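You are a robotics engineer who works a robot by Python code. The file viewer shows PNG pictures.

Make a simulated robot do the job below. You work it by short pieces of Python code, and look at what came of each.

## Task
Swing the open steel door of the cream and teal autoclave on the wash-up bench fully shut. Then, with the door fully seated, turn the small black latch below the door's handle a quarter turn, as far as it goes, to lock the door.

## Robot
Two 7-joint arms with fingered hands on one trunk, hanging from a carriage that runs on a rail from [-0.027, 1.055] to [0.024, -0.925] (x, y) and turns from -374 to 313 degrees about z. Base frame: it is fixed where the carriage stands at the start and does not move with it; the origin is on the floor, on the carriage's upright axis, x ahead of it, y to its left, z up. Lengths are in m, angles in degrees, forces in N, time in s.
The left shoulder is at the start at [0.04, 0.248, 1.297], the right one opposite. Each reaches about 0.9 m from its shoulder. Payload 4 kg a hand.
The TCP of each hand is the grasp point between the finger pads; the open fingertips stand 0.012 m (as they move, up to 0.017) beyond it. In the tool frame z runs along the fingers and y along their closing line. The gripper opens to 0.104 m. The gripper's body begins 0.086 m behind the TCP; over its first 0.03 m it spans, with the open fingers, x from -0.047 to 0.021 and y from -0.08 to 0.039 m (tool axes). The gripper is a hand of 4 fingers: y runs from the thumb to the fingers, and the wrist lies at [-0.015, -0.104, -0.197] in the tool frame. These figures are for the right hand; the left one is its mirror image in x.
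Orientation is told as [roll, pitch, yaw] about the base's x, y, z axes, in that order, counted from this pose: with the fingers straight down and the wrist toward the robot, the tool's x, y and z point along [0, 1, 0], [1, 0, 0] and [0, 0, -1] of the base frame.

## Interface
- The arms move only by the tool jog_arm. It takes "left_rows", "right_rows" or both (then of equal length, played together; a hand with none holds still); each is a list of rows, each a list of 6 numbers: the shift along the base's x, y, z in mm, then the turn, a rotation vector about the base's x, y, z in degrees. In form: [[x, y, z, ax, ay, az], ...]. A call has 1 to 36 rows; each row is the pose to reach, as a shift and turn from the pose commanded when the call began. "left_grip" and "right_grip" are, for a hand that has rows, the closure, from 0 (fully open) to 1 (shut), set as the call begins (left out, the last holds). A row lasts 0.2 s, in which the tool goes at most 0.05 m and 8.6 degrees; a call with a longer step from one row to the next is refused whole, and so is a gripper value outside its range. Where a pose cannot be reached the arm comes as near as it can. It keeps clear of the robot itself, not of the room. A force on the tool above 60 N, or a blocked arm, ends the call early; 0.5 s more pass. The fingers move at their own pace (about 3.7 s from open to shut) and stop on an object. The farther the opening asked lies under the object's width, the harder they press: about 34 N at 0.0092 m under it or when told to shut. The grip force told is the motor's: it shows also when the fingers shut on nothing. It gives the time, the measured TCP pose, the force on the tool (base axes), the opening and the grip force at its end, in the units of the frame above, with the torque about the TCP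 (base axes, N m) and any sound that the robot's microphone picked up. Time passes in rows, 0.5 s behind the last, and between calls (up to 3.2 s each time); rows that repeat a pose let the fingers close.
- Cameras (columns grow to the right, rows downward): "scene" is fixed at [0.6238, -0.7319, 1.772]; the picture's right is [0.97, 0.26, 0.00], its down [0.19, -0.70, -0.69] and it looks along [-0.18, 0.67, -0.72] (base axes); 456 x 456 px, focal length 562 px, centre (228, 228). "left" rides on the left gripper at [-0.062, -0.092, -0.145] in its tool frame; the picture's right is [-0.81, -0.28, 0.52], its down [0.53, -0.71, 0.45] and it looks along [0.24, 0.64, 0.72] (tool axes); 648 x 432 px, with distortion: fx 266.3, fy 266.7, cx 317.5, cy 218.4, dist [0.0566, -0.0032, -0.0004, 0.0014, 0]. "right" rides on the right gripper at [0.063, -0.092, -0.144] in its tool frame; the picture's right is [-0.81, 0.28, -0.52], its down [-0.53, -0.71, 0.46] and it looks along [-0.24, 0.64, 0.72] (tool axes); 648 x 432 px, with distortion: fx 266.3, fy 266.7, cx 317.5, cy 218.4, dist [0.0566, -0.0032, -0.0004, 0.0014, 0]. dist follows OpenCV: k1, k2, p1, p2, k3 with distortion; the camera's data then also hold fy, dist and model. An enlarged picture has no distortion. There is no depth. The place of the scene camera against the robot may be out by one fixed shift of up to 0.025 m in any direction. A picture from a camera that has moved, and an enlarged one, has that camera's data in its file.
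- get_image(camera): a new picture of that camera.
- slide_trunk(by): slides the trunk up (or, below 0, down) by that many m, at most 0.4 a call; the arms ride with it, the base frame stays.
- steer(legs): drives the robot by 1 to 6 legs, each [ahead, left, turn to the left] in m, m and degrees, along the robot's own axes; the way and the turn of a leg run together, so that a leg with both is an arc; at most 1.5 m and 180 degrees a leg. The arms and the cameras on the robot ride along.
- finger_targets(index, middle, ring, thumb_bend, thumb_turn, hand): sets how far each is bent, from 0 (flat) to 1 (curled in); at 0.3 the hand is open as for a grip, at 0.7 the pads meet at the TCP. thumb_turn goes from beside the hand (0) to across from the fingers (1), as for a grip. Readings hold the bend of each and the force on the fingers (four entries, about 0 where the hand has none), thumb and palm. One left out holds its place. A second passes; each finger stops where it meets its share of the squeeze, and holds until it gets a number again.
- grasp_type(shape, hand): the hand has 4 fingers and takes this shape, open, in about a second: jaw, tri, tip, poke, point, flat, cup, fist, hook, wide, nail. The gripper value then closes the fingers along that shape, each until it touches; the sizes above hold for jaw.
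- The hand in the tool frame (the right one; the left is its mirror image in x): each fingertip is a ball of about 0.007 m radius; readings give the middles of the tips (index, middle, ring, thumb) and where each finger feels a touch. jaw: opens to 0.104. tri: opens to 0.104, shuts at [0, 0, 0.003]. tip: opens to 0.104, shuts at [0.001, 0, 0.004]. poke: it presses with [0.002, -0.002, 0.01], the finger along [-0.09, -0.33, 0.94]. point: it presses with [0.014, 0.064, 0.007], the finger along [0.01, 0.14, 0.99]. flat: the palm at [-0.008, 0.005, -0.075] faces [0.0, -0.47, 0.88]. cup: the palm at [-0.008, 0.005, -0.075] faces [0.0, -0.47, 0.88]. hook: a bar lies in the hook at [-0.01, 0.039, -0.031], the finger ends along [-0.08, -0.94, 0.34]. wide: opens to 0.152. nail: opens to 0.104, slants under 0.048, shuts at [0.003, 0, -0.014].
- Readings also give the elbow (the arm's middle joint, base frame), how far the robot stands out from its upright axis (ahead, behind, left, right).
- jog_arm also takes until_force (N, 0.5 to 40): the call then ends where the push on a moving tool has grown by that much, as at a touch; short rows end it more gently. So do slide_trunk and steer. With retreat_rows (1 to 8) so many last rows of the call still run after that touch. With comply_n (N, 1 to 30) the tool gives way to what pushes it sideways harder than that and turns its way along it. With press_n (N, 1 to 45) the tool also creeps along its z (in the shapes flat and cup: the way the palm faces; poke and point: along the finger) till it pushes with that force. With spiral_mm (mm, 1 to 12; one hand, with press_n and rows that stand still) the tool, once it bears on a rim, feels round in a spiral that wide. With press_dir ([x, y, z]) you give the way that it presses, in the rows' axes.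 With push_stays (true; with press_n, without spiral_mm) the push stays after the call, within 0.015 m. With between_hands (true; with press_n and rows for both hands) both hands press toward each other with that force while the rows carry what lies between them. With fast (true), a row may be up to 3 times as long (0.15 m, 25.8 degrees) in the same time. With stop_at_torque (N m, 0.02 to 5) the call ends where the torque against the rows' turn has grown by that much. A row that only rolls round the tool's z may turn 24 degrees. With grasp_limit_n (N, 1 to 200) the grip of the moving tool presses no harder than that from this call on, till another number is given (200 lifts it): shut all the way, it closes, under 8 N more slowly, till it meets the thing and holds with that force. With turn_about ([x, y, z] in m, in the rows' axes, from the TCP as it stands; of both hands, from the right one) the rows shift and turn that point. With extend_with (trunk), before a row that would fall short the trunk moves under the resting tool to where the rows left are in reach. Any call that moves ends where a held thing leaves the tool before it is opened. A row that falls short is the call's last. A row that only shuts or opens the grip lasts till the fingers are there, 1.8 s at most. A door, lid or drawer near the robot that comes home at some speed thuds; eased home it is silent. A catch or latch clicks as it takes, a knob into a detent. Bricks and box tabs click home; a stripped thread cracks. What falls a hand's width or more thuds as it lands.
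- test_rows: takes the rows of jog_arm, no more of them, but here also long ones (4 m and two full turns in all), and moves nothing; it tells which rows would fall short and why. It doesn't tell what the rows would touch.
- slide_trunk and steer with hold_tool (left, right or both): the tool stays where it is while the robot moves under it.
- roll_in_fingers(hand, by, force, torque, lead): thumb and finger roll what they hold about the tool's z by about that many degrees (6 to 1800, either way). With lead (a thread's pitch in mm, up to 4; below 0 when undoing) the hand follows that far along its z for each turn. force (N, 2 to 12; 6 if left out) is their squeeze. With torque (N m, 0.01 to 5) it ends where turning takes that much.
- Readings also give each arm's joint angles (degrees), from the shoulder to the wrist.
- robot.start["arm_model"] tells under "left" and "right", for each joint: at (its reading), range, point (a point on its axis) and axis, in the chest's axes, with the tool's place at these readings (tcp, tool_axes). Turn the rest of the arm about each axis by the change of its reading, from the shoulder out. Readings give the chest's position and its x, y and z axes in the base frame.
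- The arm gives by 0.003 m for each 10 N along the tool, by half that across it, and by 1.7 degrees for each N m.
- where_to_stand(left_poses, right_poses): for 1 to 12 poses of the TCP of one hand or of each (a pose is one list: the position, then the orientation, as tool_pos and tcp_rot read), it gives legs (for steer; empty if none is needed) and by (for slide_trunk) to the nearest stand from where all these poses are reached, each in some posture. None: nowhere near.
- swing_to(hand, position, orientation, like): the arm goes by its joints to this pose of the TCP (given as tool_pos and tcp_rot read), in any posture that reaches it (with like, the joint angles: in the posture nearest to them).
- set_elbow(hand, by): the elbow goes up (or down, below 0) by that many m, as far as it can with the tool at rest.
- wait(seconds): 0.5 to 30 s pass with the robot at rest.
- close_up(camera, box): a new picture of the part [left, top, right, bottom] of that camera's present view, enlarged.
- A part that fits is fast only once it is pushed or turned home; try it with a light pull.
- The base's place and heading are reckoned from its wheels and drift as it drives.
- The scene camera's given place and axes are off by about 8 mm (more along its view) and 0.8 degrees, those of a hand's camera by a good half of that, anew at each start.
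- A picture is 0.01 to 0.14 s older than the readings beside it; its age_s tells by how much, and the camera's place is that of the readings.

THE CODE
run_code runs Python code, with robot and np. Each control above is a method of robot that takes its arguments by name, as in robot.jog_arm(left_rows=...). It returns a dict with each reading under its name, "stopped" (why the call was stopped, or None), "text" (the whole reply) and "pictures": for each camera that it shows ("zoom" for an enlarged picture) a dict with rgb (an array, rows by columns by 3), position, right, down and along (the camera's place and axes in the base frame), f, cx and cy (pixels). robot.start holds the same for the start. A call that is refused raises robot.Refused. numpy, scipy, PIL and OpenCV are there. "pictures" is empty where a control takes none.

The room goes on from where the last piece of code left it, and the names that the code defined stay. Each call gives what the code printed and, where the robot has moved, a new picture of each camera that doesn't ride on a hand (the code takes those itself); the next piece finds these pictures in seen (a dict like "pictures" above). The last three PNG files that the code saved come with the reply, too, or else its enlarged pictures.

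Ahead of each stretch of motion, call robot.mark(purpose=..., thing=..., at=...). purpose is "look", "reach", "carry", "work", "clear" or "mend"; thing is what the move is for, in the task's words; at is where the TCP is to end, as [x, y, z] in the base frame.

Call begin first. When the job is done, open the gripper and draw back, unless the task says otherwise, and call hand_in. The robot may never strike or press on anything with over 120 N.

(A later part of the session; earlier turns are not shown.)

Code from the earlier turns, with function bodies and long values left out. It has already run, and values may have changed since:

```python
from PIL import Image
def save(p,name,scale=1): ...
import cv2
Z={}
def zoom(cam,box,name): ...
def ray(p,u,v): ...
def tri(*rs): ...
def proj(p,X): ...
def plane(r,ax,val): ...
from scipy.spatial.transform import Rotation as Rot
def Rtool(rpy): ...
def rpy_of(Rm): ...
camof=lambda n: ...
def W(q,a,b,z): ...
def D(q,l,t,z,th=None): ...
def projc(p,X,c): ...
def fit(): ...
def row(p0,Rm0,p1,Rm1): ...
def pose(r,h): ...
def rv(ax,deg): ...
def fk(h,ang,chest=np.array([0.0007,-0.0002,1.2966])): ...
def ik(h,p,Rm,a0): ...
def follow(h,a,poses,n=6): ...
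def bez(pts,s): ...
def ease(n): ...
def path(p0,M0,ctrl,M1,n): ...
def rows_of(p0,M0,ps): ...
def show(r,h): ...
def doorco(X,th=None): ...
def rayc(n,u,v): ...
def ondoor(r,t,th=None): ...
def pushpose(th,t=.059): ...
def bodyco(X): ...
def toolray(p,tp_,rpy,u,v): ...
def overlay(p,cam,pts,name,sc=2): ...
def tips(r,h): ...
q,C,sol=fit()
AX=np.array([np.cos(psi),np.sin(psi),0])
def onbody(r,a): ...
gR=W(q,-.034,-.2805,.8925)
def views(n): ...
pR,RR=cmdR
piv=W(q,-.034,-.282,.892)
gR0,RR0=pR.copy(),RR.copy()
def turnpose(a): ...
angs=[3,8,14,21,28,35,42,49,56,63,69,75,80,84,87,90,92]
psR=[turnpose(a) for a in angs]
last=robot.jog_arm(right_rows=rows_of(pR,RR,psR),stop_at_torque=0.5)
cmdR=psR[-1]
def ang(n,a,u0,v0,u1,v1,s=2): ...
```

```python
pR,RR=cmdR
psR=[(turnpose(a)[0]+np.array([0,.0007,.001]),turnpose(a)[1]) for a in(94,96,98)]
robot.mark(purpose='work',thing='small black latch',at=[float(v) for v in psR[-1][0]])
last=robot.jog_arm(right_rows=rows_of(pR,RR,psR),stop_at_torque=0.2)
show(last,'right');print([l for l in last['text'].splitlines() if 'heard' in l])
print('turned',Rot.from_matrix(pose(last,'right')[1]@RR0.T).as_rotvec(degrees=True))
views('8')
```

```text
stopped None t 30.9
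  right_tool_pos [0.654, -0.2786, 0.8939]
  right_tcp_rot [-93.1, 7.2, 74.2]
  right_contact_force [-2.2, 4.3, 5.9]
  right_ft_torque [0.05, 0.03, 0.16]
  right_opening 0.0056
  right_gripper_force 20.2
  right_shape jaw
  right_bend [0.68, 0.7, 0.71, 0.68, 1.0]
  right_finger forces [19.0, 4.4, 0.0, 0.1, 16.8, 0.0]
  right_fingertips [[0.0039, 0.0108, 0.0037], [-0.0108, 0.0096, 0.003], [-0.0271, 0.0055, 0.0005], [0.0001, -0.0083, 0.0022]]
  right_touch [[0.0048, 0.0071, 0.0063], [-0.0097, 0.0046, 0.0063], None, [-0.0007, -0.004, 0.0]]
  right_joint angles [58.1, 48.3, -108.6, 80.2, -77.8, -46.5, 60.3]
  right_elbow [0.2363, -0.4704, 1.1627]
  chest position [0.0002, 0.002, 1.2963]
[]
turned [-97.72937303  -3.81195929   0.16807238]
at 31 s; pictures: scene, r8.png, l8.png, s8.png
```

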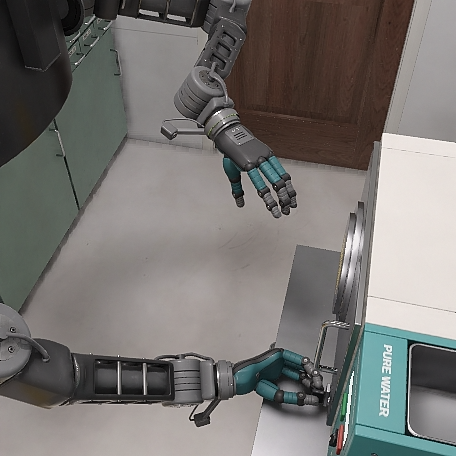

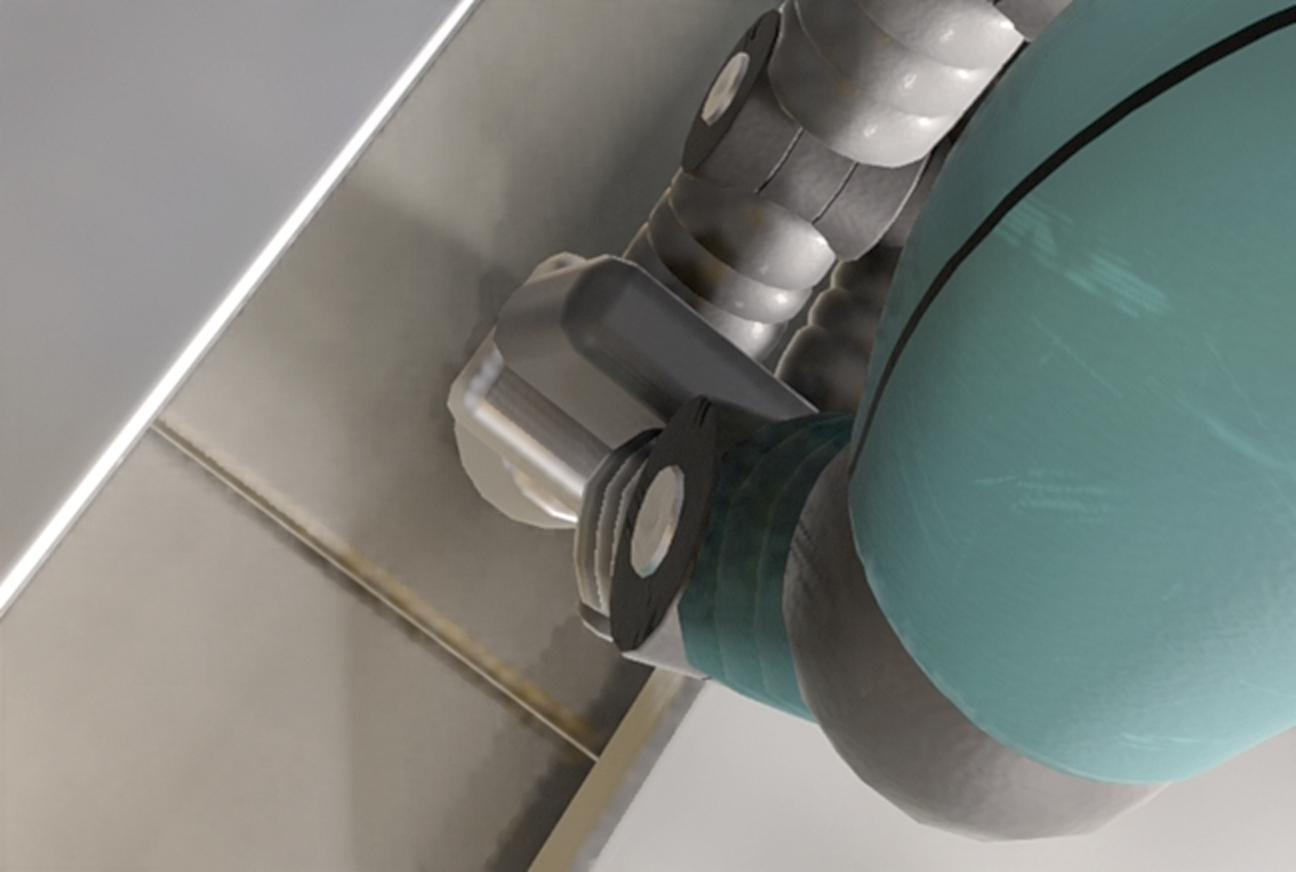

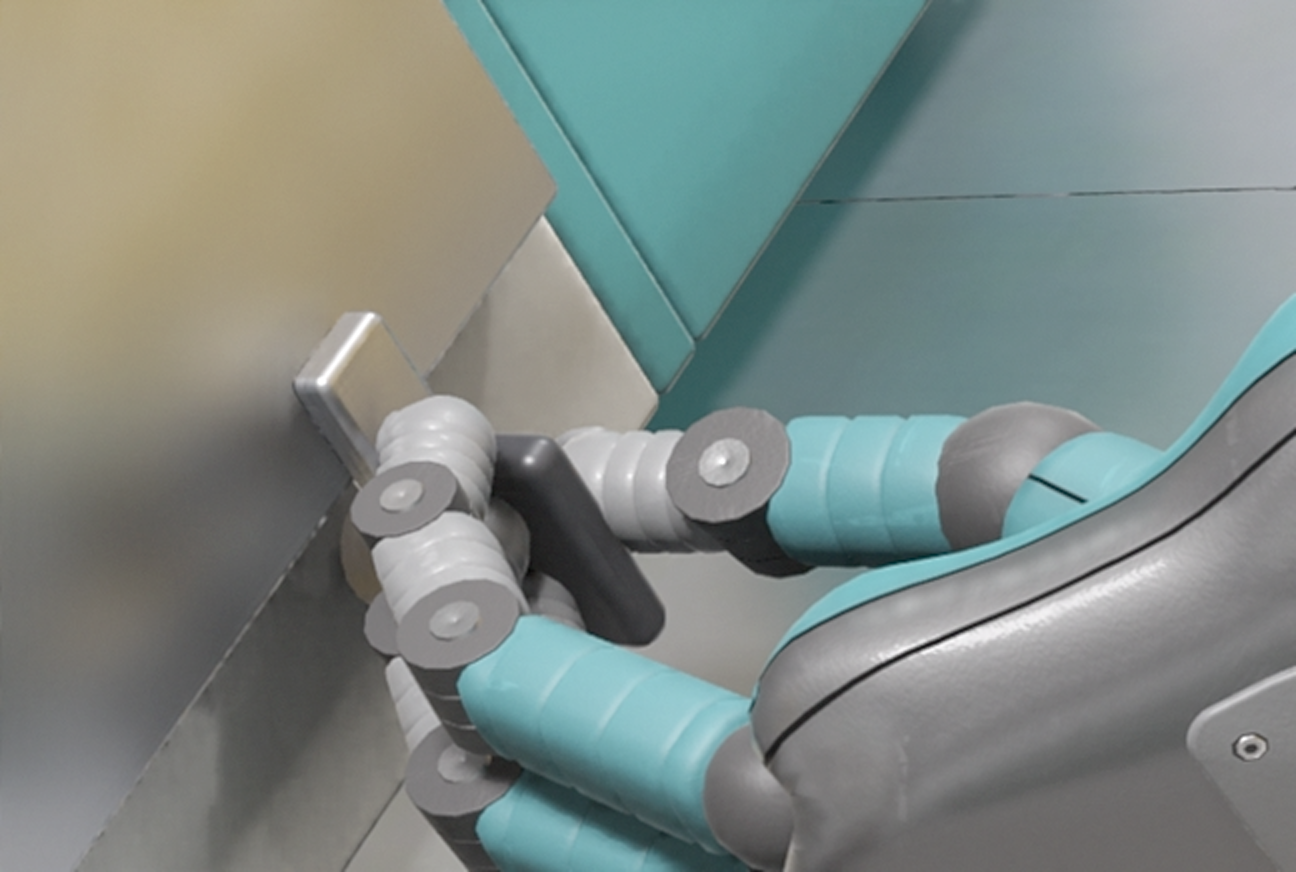

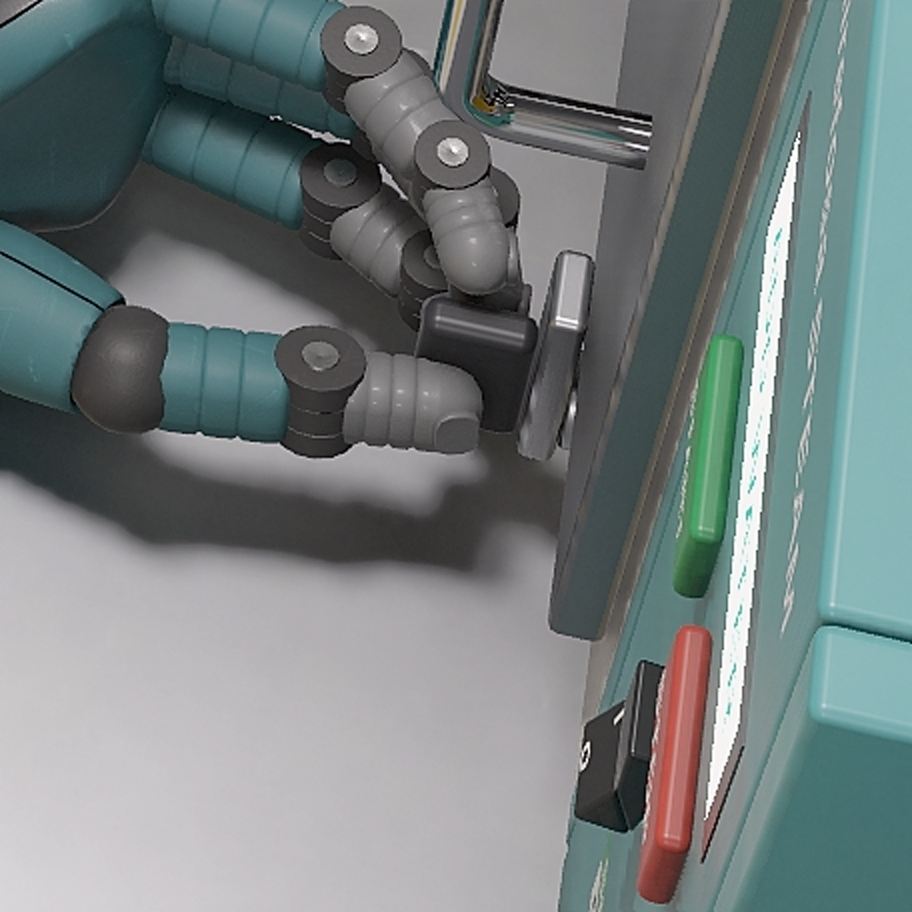

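```python
cmdR=psR[-1];pR,RR=cmdR
endR=pR+np.array([-.15,-.03,.05])
psR=path(pR,RR,[pR-AX*.09,endR],RR,9)
t=robot.test_rows(right_rows=rows_of(pR,RR,psR))['text'];print(t)
if t.startswith('every row'):
    robot.mark(purpose='clear',thing='small black latch',at=[float(v) for v in endR])
    last=robot.jog_arm(right_rows=[[0,0,0,0,0,0]],right_grip=0.78)
    print(last['right_opening'],last['right_finger forces'],last['right_contact_force'])
    if last['right_opening']>.016 and max(last['right_finger forces'])<1.5:
        last=robot.jog_arm(right_rows=rows_of(pR,RR,psR),right_grip=0.0)
    print(last['text'])
views('9')
Z['l10']=robot.get_image(camera='left')['pictures']['left'];save(Z['l10'],'l10.png',2)
Z['r10']=robot.get_image(camera='right')['pictures']['right'];save(Z['r10'],'r10.png',2)
```

```text
every row is in reach
right fingertips at the last pose, as now bent (base frame): [[0.51, -0.304, 0.936], [0.509, -0.303, 0.951], [0.506, -0.304, 0.967], [0.503, -0.321, 0.942]]
0.0245 [0.0, 0.1, 0.0, 0.0, 0.0, 0.0] [0.2, -0.4, 0.3]
t: 35.2
left_tool_pos: [0.5019, -0.0684, 1.0996]
left_tcp_rot: [0.1, -30.2, -37.9]
left_contact_force: [-0.1, -0.3, -0.3]
left_ft_torque: [0.01, 0.03, 0.04]
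left_opening: 0.0988
left_gripper_force: 0.1
left_shape: jaw
left_bend: [0.3, 0.3, 0.3, 0.34, 0.97]
left_finger forces: [0.0, 0.0, 0.0, 0.0, 0.0, 0.0]
left_fingertips: [[-0.0057, 0.0588, 0.0029], [0.0109, 0.0591, 0.0038], [0.0267, 0.0594, 0.0], [0.0003, -0.0602, 0.0007]]
left_joint angles: [70.2, 34.7, -84.3, 122.3, 15.1, -54.3, 66.7]
left_elbow: [0.3068, 0.4065, 1.2043]
right_tool_pos: [0.5027, -0.3122, 0.9416]
right_tcp_rot: [-92.6, 7.6, 73.6]
right_contact_force: [0.1, 0.3, -0.4]
right_ft_torque: [0.01, 0.0, 0.01]
right_opening: 0.1028
right_gripper_force: 0.1
right_shape: jaw
right_bend: [0.32, 0.3, 0.3, 0.3, 0.97]
right_finger forces: [0.0, 0.1, 0.0, 0.0, 0.0, 0.0]
right_fingertips: [[0.0053, 0.055, 0.0043], [-0.011, 0.059, 0.004], [-0.028, 0.0584, 0.0008], [-0.0004, -0.0596, 0.0023]]
right_joint angles: [55.2, 72.3, -111.7, 112.2, -79.3, -52.7, 48.2]
right_elbow: [0.1391, -0.5488, 1.2148]
right joints allow a turn about the tool's z of: [150.0, -160.0]
trunk travel left (down, up): [-0.419, 0.344]
robot x, y, heading: [0.0008, -0.0021, 0.2]
stands out: [0.57, 0.094, 0.473, 0.623]
chest position: [0.0001, 0.0015, 1.2963]
chest axes: [[1.0, 0.0, 0.0], [0.0, 1.0, 0.0], [0.0, 0.0, 1.0]]
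at 35 s; pictures: scene, s9.png, l10.png, r10.png
```

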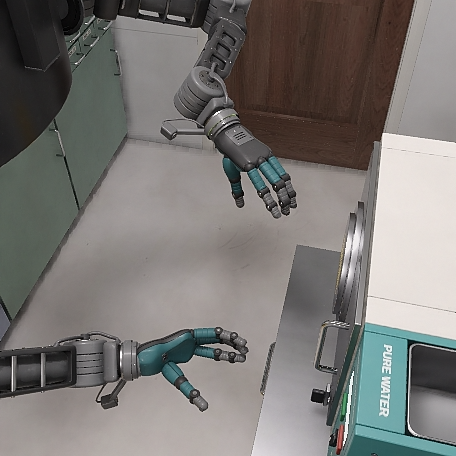

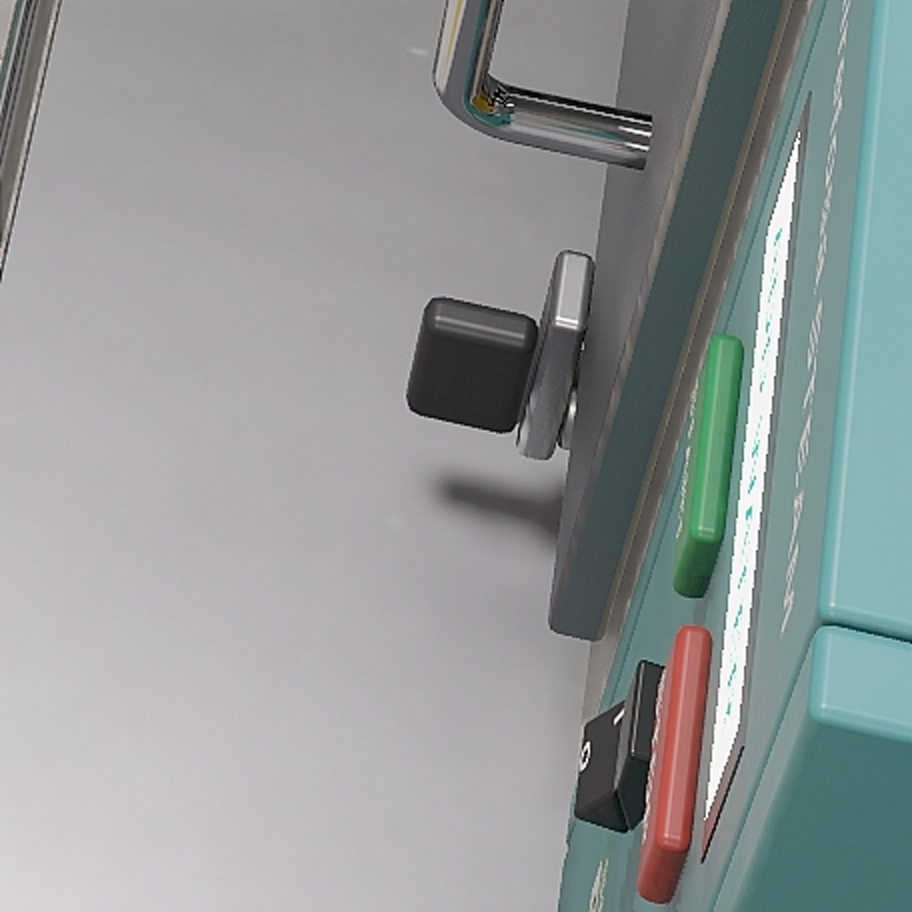

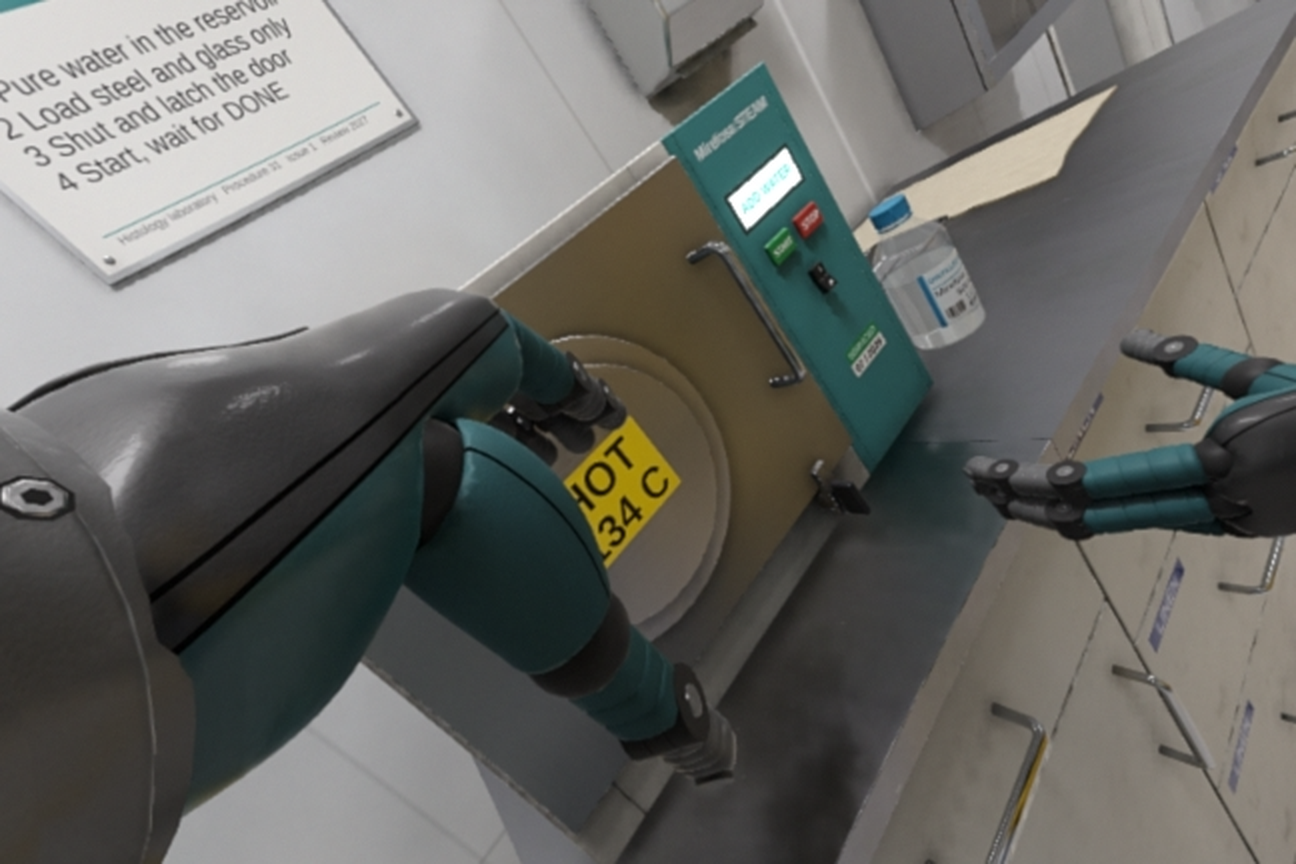

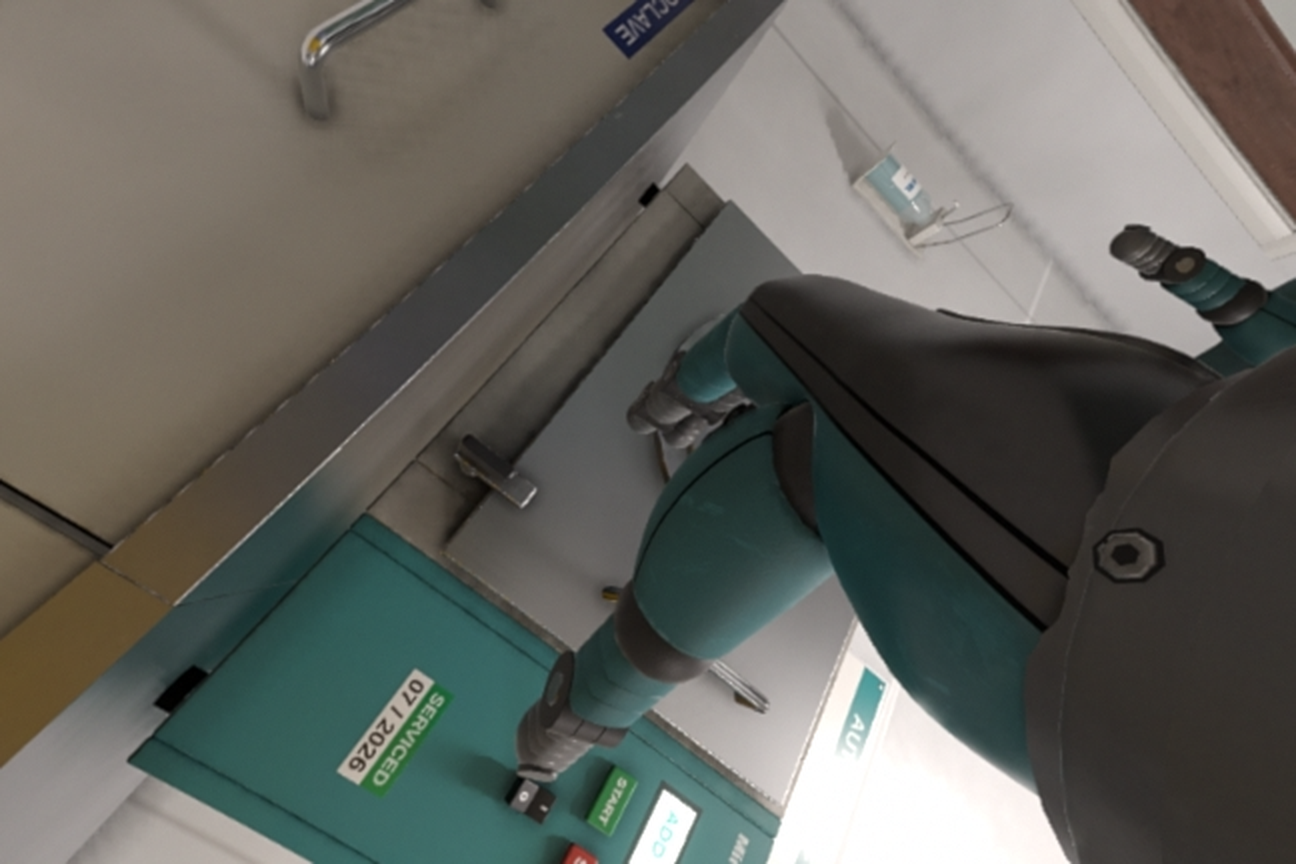

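Request:
hand_in()

```text
Handed in.
```

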